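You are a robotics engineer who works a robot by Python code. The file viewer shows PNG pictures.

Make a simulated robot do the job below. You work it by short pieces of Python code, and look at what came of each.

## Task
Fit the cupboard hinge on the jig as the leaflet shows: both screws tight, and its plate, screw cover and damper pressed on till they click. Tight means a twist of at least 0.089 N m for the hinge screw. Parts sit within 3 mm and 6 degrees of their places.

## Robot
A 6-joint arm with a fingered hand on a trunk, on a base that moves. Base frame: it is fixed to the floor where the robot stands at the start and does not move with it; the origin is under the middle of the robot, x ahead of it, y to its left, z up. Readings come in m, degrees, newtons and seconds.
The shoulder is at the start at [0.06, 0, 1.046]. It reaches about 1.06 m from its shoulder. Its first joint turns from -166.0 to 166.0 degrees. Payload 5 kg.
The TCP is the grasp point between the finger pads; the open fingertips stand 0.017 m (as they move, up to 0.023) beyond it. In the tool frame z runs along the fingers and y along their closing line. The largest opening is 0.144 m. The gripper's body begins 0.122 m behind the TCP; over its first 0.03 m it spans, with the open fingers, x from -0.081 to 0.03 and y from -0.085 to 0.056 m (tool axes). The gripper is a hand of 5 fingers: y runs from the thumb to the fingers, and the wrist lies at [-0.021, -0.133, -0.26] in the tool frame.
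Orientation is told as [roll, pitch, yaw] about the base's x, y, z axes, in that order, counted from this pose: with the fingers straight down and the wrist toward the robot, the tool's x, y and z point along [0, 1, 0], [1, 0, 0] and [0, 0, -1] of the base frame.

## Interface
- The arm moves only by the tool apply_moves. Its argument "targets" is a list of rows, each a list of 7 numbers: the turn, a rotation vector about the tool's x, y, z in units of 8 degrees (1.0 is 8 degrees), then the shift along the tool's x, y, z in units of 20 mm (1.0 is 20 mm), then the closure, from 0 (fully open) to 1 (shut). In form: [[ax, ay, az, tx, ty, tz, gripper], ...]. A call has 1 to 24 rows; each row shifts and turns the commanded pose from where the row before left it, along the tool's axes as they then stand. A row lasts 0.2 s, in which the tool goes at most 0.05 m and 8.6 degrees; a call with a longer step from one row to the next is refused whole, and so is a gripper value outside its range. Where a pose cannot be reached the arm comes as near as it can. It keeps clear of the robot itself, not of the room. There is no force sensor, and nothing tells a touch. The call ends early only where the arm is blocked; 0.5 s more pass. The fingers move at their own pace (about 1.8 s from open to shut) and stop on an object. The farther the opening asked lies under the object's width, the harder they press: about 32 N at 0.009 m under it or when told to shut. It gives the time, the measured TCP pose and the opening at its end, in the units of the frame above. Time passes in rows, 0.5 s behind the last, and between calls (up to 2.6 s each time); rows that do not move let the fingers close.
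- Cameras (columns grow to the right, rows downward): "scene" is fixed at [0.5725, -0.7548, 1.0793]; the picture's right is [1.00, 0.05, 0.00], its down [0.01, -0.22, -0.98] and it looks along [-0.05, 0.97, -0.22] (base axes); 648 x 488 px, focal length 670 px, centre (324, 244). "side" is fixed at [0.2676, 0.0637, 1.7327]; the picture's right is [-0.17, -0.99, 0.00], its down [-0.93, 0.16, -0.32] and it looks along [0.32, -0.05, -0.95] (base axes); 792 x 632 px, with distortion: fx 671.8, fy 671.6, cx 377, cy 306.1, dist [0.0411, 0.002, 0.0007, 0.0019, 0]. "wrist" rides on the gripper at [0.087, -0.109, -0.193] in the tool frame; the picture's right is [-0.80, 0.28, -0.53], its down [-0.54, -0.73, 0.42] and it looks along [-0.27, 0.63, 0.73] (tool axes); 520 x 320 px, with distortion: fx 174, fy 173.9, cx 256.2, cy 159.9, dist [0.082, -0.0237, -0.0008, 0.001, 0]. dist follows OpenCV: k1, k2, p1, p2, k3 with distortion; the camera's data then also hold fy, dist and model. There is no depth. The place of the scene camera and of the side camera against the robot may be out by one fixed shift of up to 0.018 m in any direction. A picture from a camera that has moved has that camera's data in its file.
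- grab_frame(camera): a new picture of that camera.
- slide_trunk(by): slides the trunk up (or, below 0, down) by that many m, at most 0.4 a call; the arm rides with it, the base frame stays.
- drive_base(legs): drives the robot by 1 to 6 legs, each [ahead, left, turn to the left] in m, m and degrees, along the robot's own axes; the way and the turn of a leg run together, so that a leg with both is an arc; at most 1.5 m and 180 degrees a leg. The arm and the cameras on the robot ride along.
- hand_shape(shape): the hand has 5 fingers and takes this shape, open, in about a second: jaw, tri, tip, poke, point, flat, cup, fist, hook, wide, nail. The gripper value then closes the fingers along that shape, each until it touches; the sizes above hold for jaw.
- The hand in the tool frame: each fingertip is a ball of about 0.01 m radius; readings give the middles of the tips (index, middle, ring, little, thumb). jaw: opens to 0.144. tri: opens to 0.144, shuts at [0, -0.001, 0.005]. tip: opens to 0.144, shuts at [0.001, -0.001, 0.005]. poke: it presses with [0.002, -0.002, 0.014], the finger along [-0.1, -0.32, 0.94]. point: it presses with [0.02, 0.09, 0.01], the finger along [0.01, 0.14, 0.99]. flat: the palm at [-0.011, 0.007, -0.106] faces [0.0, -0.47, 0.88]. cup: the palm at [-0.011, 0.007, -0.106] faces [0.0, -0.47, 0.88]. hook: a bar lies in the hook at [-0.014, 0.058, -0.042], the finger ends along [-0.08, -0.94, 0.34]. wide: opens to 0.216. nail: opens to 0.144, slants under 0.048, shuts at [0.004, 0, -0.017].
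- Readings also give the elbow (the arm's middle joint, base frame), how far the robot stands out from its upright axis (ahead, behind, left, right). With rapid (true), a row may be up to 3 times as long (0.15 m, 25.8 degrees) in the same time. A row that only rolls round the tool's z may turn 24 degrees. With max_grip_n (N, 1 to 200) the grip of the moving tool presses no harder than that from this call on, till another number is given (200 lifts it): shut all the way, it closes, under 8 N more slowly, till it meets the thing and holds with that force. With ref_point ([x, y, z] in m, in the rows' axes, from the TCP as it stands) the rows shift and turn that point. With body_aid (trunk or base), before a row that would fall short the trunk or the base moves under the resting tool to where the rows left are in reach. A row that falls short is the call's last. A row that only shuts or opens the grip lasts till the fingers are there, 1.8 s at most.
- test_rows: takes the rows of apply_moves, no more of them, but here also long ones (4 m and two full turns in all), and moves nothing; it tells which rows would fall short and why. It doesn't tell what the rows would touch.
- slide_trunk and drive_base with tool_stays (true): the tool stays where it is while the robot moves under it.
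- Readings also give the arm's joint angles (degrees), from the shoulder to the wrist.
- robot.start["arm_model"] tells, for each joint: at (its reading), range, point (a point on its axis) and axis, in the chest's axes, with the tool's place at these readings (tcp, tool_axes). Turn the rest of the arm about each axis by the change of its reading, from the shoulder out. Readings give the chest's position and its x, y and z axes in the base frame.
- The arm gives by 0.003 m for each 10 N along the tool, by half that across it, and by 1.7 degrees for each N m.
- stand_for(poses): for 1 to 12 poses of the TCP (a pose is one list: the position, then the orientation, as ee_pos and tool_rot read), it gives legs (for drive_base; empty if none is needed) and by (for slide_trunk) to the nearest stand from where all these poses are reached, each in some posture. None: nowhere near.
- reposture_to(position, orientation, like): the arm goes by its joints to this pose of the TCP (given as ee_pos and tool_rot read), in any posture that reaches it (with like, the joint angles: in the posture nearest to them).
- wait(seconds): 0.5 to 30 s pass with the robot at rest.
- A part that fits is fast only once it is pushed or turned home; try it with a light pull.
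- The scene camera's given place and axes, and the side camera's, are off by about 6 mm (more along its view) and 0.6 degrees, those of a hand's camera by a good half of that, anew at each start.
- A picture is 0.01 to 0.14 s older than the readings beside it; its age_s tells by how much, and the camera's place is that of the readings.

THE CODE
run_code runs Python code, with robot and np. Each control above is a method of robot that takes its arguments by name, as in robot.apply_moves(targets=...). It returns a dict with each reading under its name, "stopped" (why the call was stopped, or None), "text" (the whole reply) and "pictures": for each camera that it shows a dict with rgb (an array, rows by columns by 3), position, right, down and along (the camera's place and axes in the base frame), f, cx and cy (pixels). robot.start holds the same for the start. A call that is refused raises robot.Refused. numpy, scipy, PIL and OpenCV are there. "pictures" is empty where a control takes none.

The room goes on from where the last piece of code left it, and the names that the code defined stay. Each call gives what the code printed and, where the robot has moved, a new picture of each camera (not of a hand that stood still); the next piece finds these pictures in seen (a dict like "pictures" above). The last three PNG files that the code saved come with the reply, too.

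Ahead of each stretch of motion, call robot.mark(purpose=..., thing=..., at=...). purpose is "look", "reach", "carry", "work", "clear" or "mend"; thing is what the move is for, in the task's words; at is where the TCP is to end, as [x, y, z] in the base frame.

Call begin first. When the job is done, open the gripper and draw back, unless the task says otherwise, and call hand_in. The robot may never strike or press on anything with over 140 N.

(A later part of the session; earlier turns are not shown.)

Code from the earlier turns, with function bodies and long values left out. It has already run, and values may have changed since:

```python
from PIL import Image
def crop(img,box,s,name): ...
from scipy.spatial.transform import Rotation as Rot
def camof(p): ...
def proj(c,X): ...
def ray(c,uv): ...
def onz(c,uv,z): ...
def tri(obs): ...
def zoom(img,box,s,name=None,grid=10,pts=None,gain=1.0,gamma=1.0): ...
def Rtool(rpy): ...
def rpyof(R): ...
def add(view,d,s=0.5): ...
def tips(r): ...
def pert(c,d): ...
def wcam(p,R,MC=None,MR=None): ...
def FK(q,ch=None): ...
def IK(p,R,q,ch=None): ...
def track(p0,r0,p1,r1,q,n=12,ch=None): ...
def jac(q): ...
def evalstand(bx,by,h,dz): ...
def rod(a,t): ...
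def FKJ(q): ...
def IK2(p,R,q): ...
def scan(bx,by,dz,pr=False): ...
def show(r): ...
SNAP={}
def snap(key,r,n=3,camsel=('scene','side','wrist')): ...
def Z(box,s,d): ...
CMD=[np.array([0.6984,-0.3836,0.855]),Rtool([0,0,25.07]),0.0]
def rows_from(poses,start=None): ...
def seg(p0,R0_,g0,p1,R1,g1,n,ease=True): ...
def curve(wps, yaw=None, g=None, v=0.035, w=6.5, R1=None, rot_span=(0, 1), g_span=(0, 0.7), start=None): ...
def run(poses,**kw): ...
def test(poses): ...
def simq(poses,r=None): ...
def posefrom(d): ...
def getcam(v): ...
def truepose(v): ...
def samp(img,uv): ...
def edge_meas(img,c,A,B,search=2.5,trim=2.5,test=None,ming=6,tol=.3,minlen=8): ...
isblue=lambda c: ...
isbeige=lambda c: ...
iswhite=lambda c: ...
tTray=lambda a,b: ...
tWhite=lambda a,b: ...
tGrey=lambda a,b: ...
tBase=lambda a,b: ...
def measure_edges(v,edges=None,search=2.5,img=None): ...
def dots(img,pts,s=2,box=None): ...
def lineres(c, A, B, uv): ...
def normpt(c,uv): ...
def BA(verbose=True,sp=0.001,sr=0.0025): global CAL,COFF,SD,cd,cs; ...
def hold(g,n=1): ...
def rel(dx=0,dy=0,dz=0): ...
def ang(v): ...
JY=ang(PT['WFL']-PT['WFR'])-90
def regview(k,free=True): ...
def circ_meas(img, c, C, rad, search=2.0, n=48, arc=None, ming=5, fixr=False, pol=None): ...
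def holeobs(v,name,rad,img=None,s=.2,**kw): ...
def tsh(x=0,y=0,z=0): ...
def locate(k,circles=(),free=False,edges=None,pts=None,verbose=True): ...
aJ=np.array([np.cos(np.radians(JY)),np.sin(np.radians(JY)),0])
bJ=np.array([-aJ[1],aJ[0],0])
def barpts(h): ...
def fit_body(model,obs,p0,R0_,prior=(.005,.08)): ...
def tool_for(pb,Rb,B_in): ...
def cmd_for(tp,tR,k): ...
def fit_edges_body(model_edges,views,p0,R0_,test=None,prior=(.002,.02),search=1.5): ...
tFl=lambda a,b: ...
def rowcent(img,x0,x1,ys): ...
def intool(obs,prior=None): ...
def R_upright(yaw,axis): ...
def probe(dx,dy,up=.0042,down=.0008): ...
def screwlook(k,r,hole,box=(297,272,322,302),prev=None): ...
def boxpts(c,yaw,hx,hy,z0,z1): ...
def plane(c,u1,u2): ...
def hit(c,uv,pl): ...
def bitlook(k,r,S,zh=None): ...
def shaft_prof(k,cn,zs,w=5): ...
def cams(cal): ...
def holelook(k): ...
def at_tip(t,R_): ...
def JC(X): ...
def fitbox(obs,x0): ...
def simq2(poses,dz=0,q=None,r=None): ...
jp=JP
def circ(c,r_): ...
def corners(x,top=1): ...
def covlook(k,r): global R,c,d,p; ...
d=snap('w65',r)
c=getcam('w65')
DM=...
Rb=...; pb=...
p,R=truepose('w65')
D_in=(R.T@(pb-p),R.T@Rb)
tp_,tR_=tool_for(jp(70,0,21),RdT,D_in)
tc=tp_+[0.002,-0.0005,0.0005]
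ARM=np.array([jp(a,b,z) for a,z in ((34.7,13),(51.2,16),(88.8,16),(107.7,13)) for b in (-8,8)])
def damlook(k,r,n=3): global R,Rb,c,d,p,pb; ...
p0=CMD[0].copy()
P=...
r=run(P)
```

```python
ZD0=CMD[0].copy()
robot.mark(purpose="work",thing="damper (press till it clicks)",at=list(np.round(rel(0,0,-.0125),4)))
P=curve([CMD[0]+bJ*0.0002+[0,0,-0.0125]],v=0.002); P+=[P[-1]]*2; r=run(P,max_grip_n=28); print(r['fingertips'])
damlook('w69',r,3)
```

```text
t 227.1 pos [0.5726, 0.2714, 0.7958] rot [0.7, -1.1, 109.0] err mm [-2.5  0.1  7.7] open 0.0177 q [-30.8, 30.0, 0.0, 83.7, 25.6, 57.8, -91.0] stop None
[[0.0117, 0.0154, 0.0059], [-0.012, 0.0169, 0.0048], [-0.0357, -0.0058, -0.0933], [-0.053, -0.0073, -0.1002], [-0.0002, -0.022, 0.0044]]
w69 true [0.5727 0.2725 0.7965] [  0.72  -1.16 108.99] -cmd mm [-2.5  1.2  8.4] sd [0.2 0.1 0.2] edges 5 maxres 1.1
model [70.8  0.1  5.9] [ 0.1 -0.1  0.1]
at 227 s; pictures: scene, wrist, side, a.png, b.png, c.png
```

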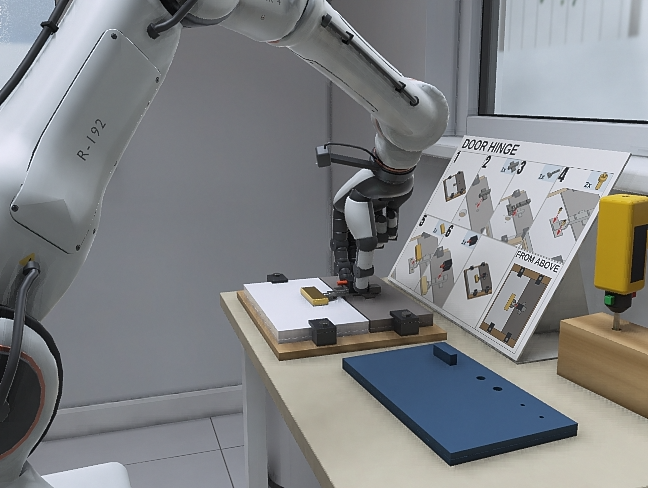

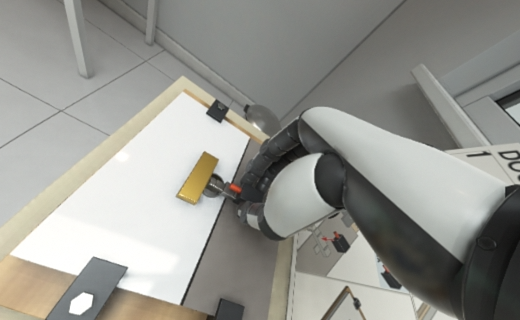

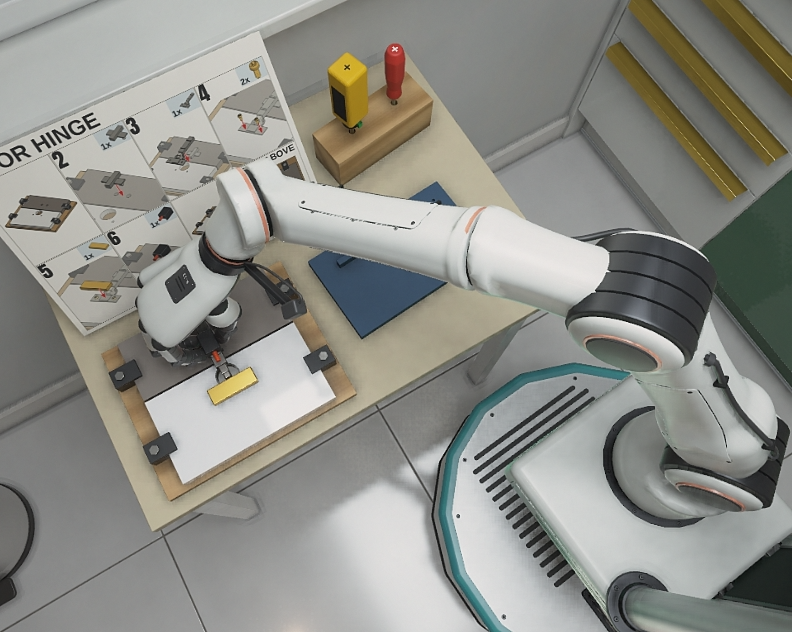

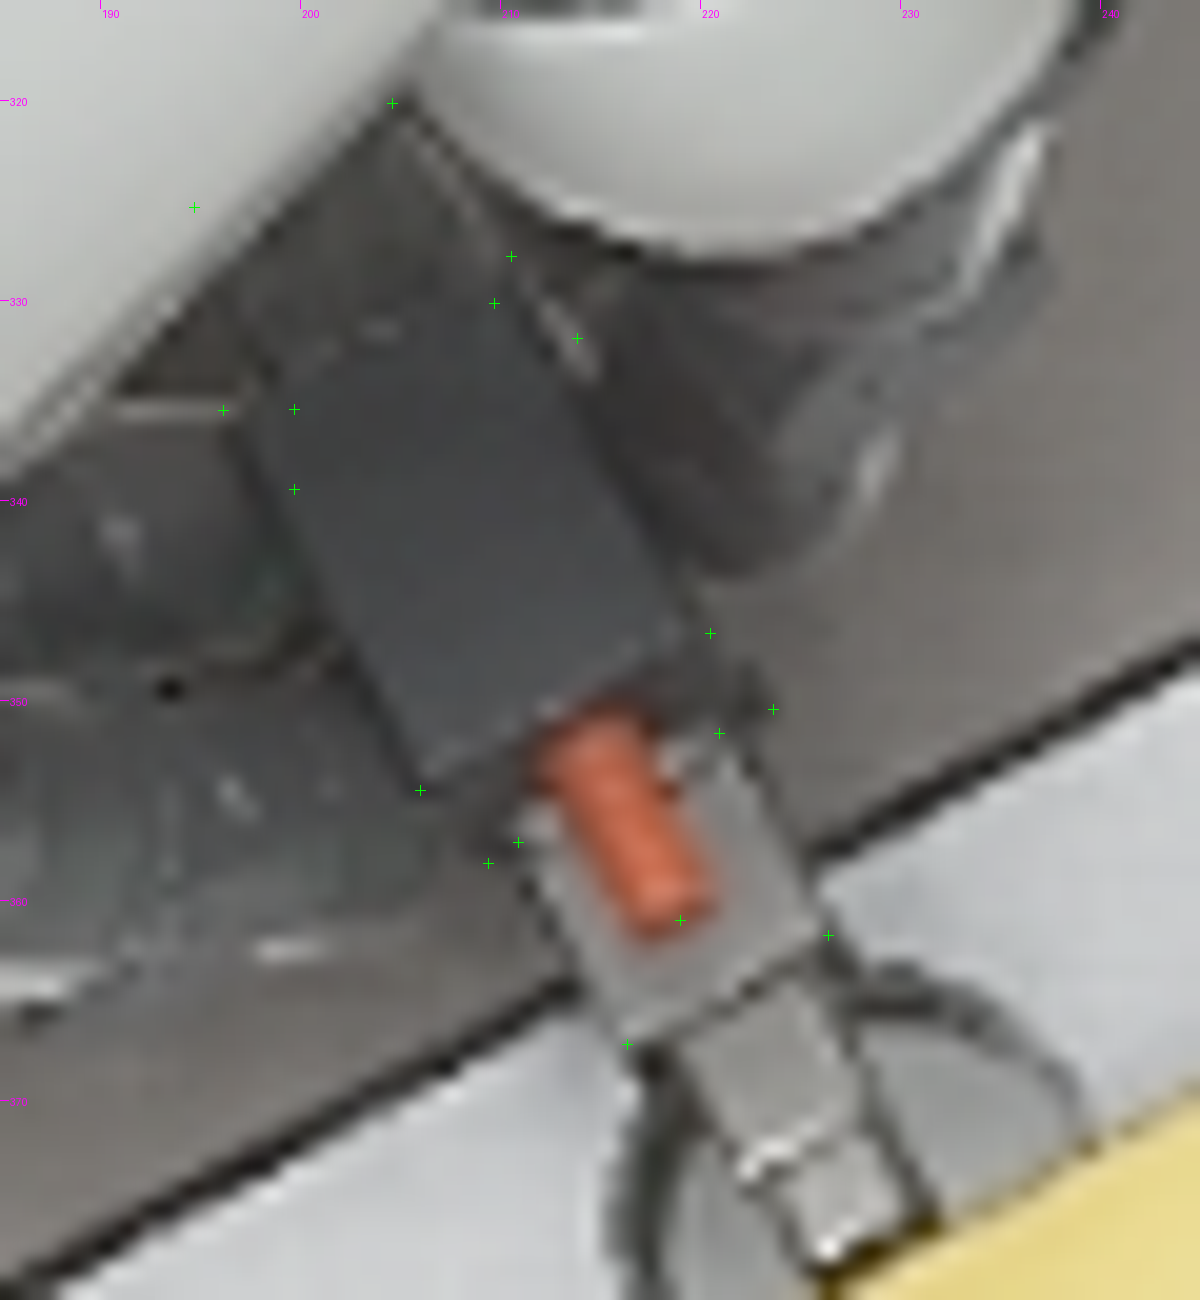

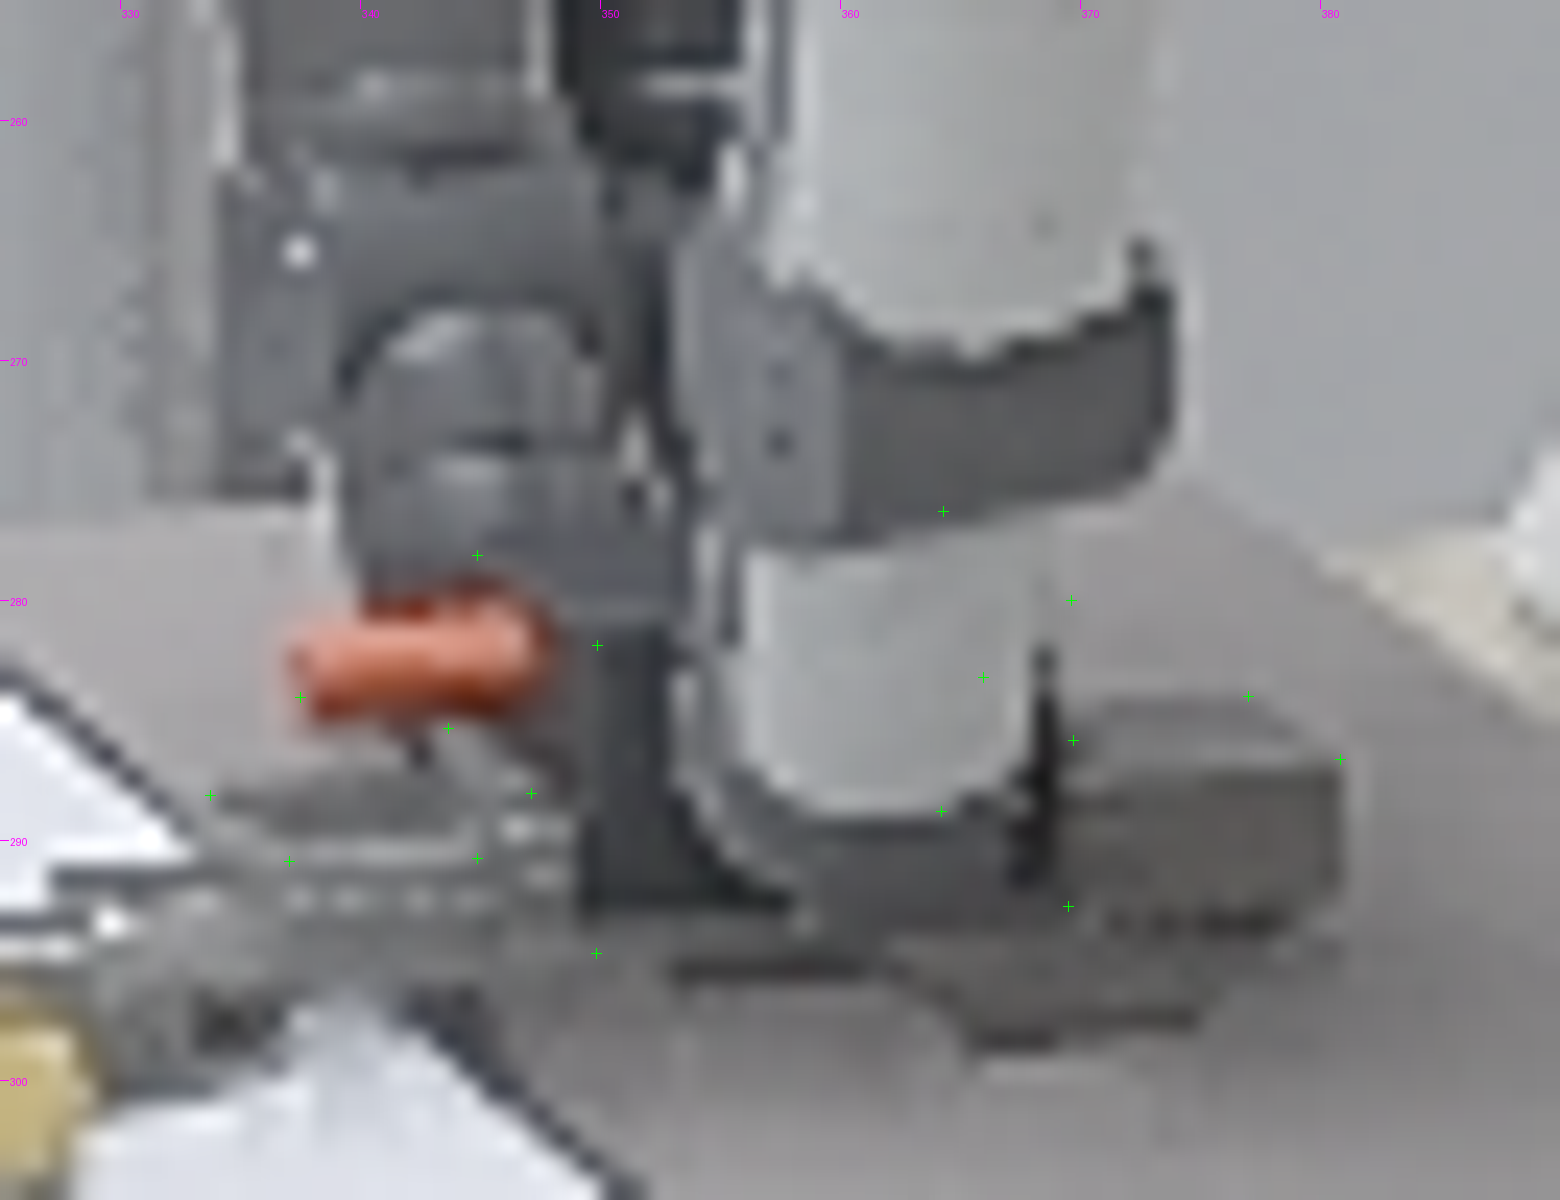

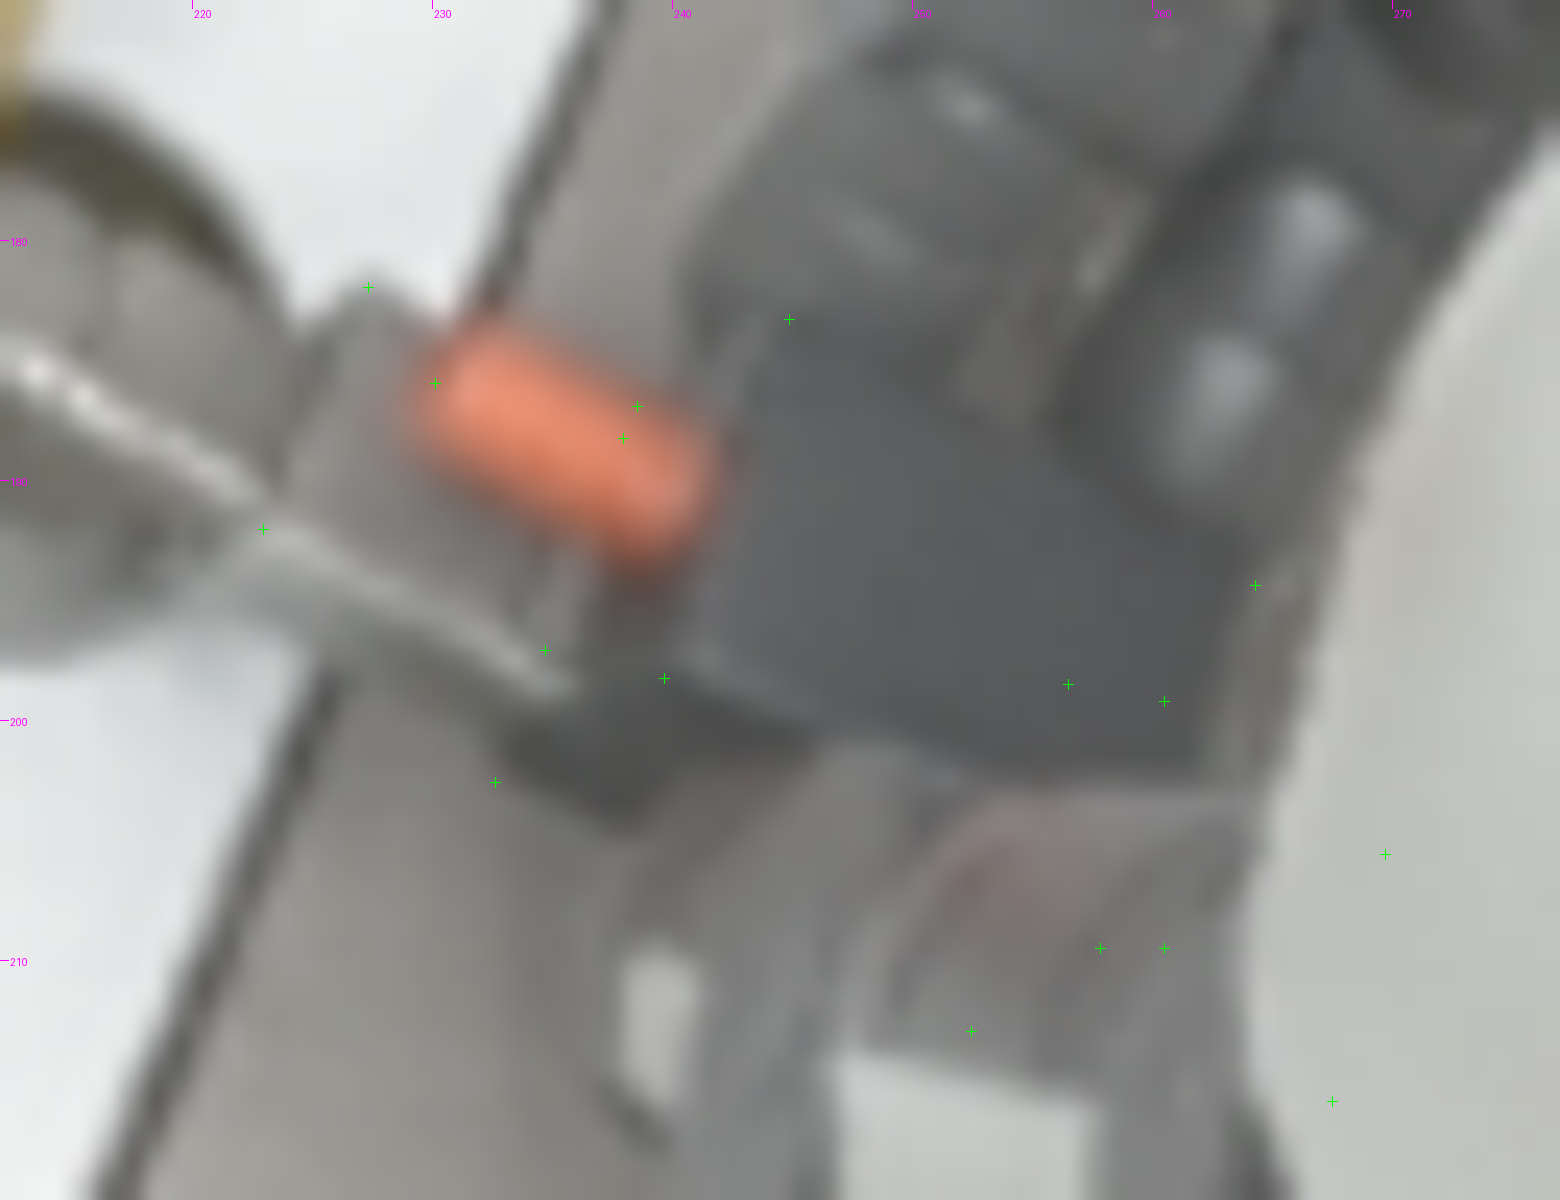

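```python
robot.mark(purpose="work",thing="damper (light pull to check)",at=[0.5751,0.2713,0.801])
P=curve([[CMD[0][0],CMD[0][1],0.801]],v=0.003); r=run(P,max_grip_n=15); print(r['fingertips'])
damlook('w70',r,3)
im=Image.new('RGB',(1600,1400))
for i,k in enumerate(('w67','w68','w69','w70')): im.paste(zoom(SNAP[k]['scene'],(332,268,376,300),18,gamma=.6),(800*(i%2),600*(i//2)))
im.save('c.png')
def redc(k):
    a=SNAP[k]['scene'][268:290,330:352]; w=np.clip(a[...,0]-a[...,2]-15,0,None); yy,xx=np.mgrid[268:290,330:352]; return ((w*xx).sum()/w.sum()).round(2),((w*yy).sum()/w.sum()).round(2)
for k in ('w66','w67','w68','w69','w70'): print(k,redc(k),truepose(k)[0][2].round(4))
```

```text
t 228.3 pos [0.5736, 0.2716, 0.7971] rot [0.9, -0.8, 109.0] err mm [-1.5  0.3 -3.9] open 0.0184 q [-30.7, 29.9, 0.0, 83.4, 25.0, 58.6, -90.8] stop None
[[0.0121, 0.017, 0.0065], [-0.0126, 0.0183, 0.0045], [-0.0357, -0.0058, -0.0933], [-0.053, -0.0073, -0.1002], [0.0, -0.0228, 0.004]]
w70 true [0.5729 0.2722 0.7977] [  0.97  -0.87 109.08] -cmd mm [-2.2  0.9 -3.3] sd [0.2 0.1 0.2] edges 5 maxres 0.7
model [70.9 -0.4  7.1] [-0.1  0.2  0.2]
w66 (np.float64(340.78), np.float64(274.07)) 0.8101
w67 (np.float64(341.64), np.float64(278.33)) 0.803
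w68 (np.float64(341.81), np.float64(280.66)) 0.7991
w69 (np.float64(341.66), np.float64(281.79)) 0.7965
w70 (np.float64(341.68), np.float64(281.76)) 0.7977
at 228 s; pictures: scene, wrist, side, a.png, b.png, c.png
```

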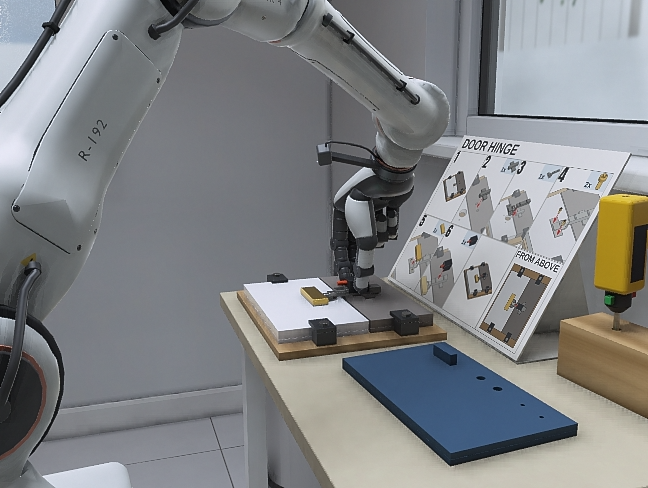

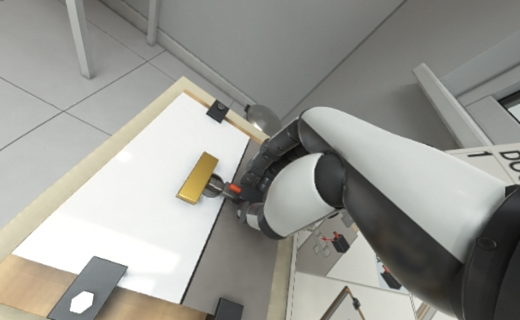

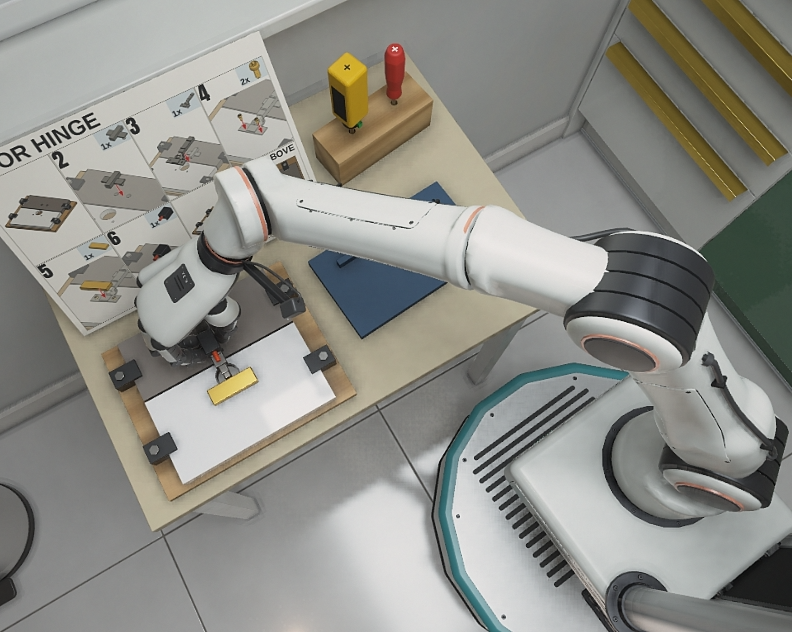

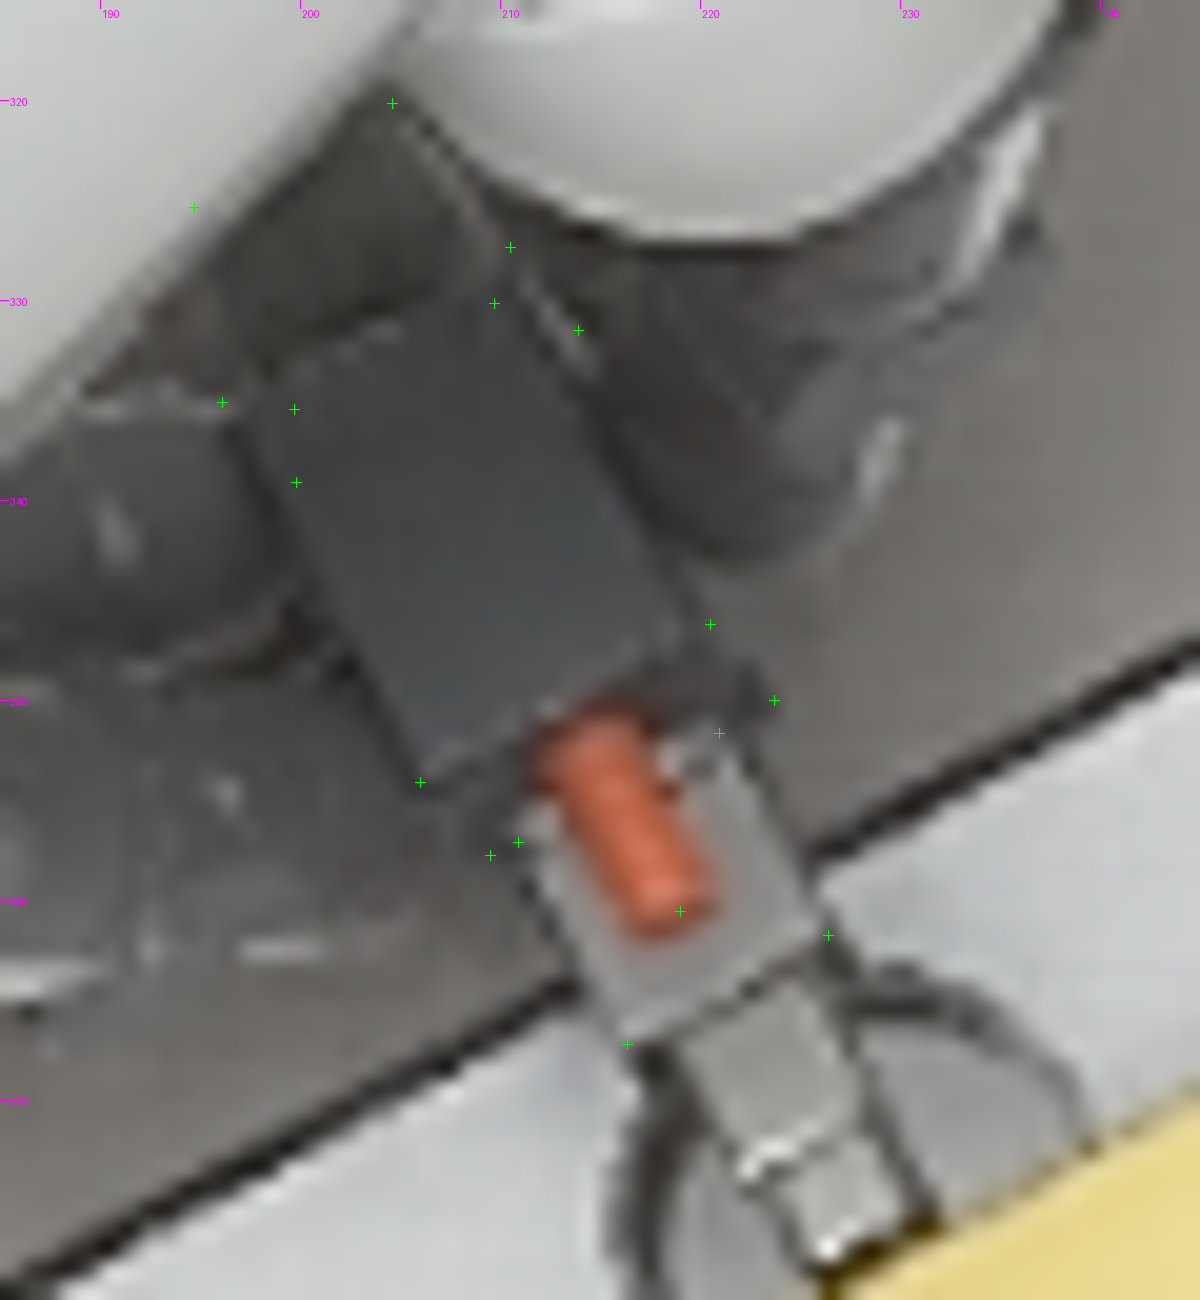

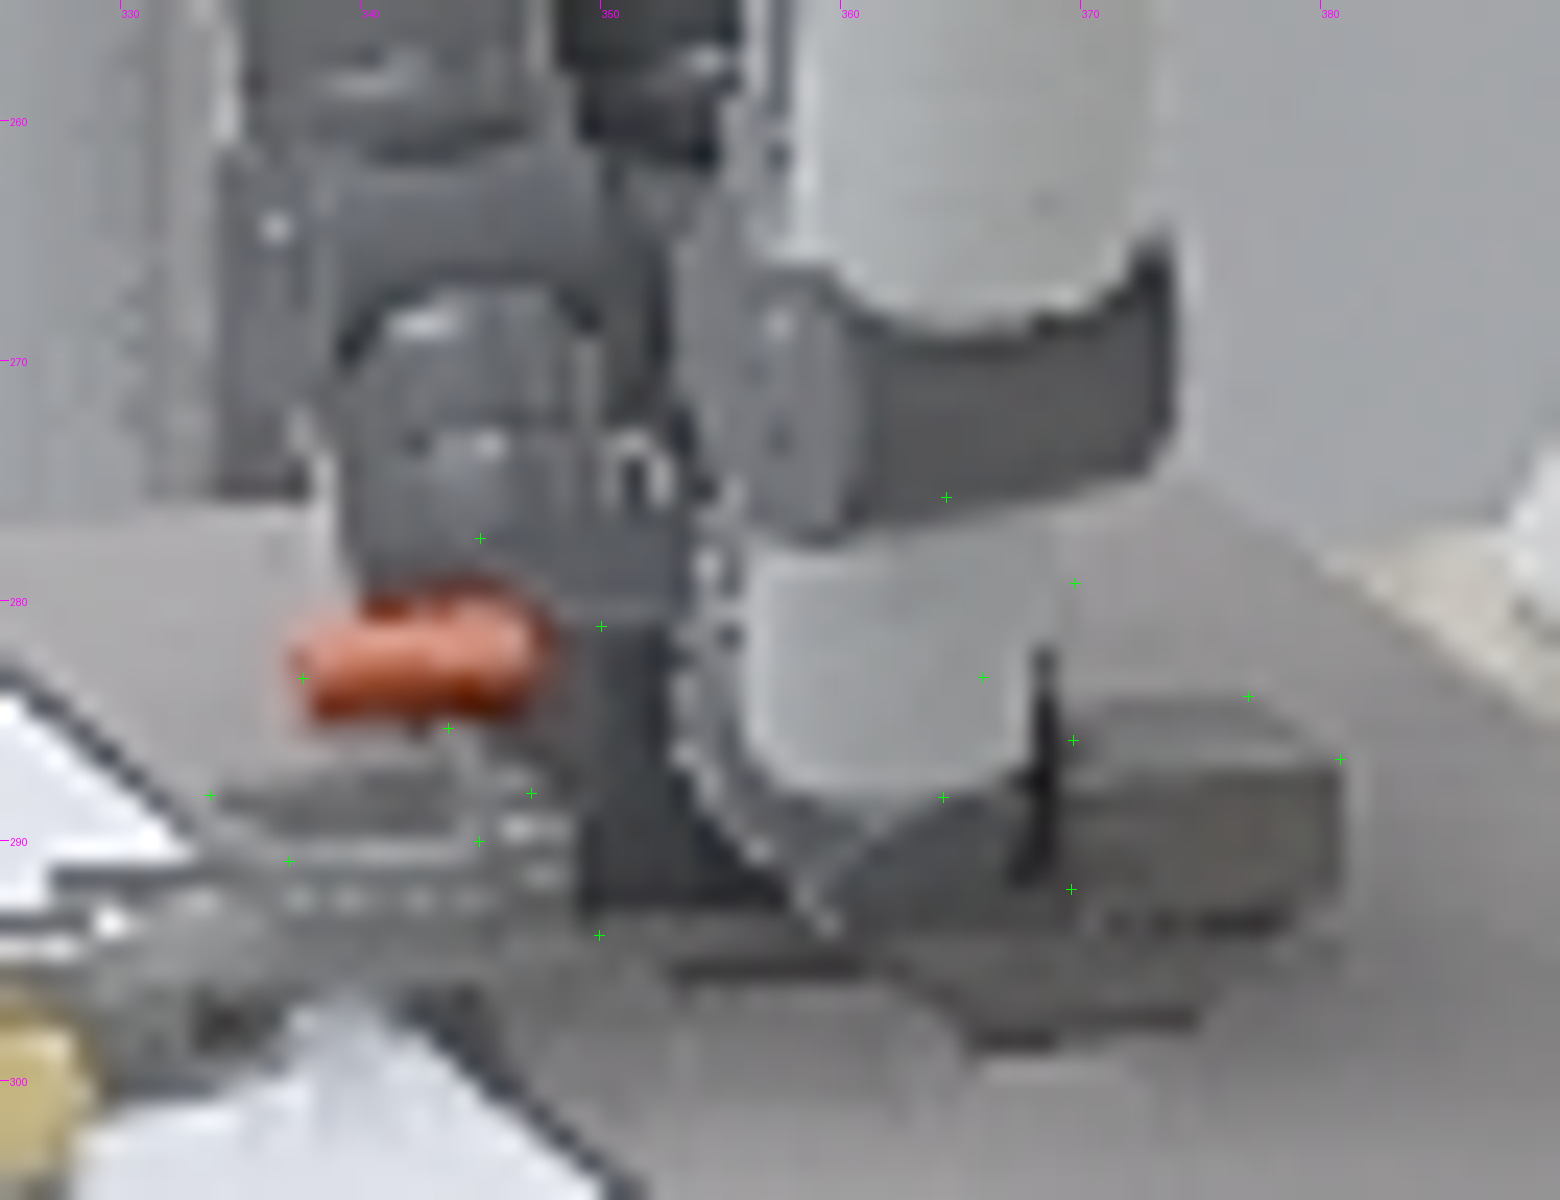

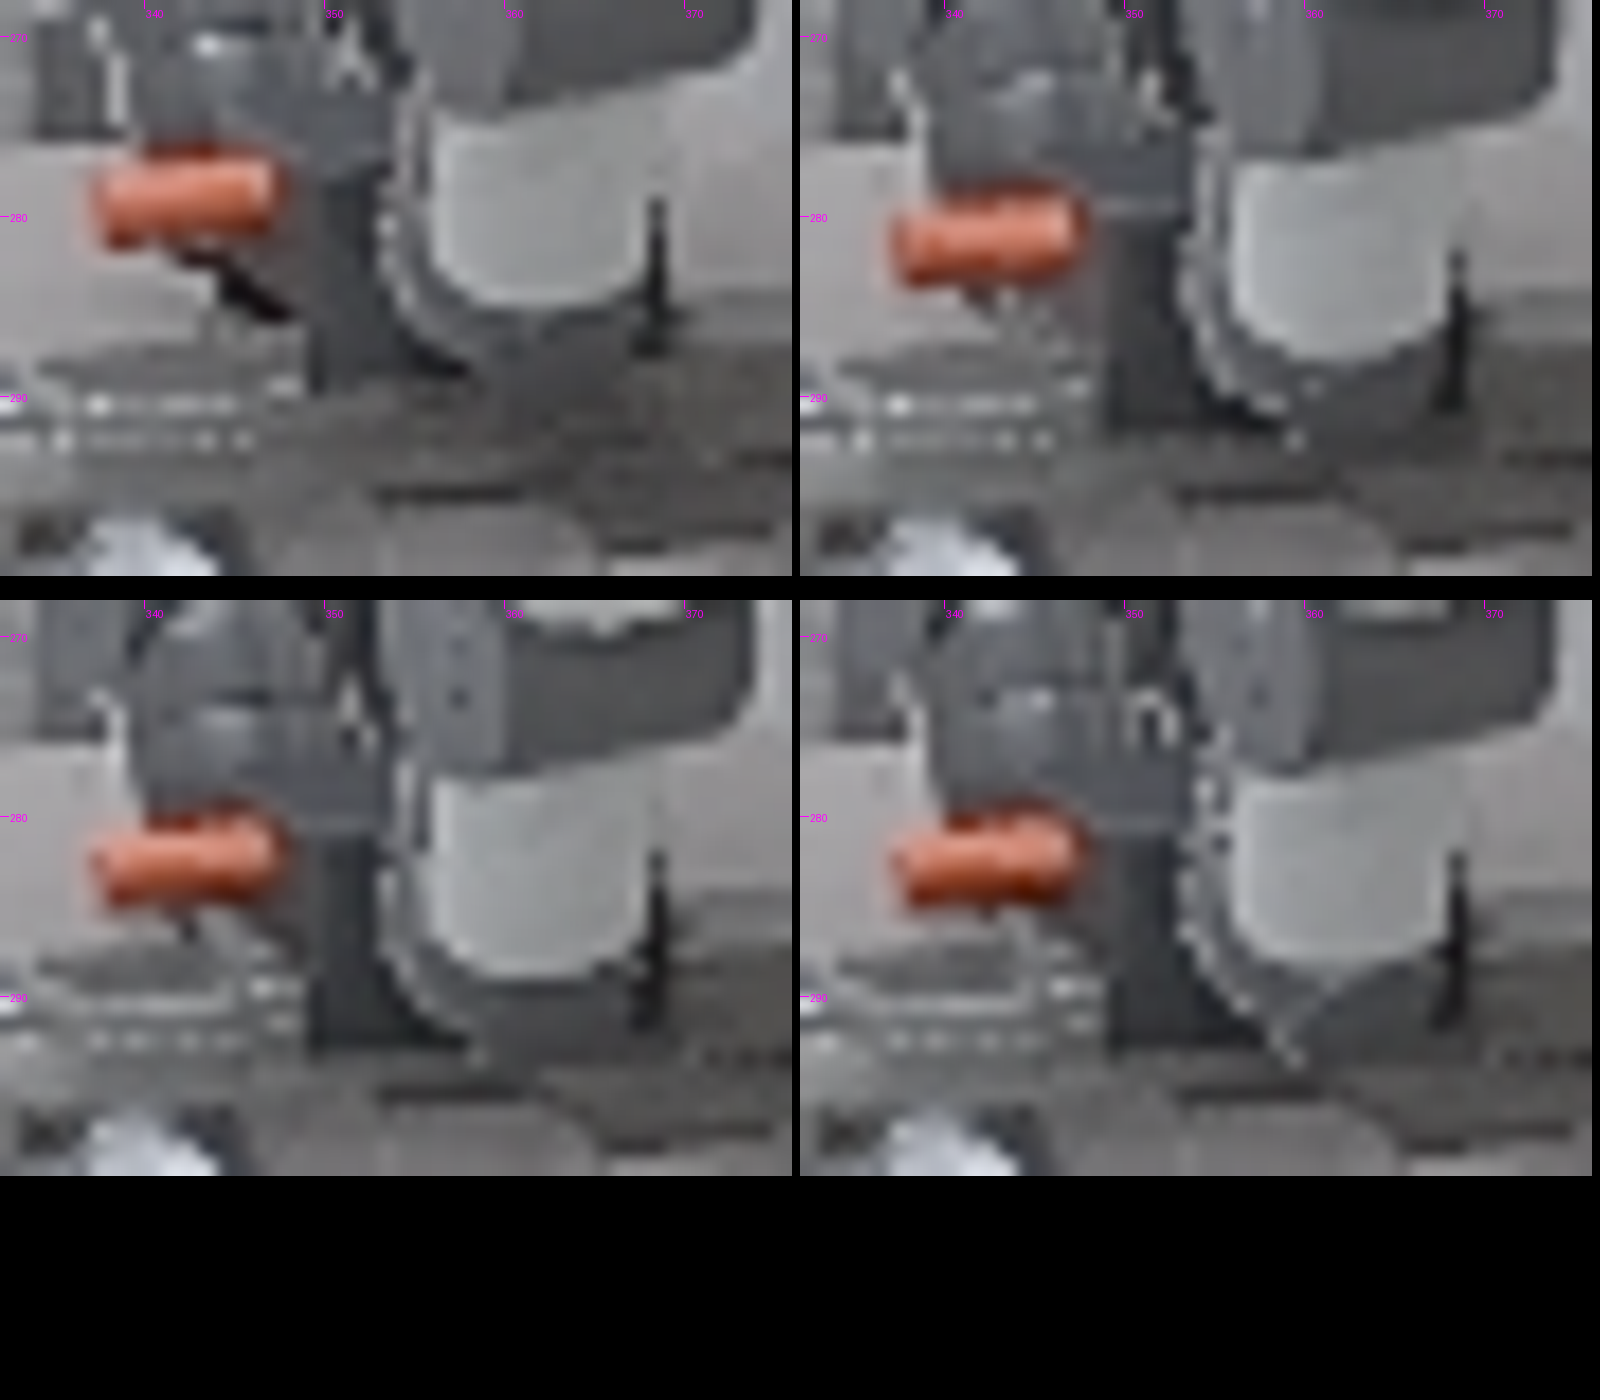

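```python
robot.mark(purpose="clear",thing="damper",at=[0.56,0.03,0.95])
P=hold(0.72,1)+curve([rel(0,0,.03)],g=0.72,v=0.012,start=[CMD[0],CMD[1],0.72])
P+=curve([rel(0,0,.085),[0.56,0.03,0.95]],yaw=110,g=0.0,v=0.03,g_span=(.1,.9),start=P[-1]); simq(P)
r=run(P)
d=snap('w71',r,n=7)
im=Image.new('RGB',(1700,1150)); im.paste(zoom(d['side'],(180,305,280,420),10,gamma=.8),(0,0))
ft_=Image.fromarray(d['side'].astype(np.uint8)); 
im.paste(zoom(d['side'],(240,140,320,240),8.5,gamma=.9),(1010,0)); im.save('a.png')
zoom(d['scene'],(295,268,390,315),16,'b.png',gamma=.6)
im=Image.new('RGB',(1600,900)); im.paste(zoom(robot.start['pictures']['side']['rgb'],(300,30,450,190),5),(0,0)); im.paste(zoom(d['side'],(300,30,450,190),5),(800,0)); im.save('c.png')
```

```text
end q [ -14.   -6.    0.  107.   14.   83. -105.] minsv 0.096 max dq 5.1 e 0.0
t 232.6 pos [0.5571, 0.0304, 0.9481] rot [0.2, 0.1, 109.8] err mm [-2.9  0.4 -1.9] open 0.1349 q [-14.2, -5.9, 0.0, 107.4, 13.9, 81.8, -104.5] stop None
at 246 s; pictures: scene, wrist, side, a.png, b.png, c.png
```

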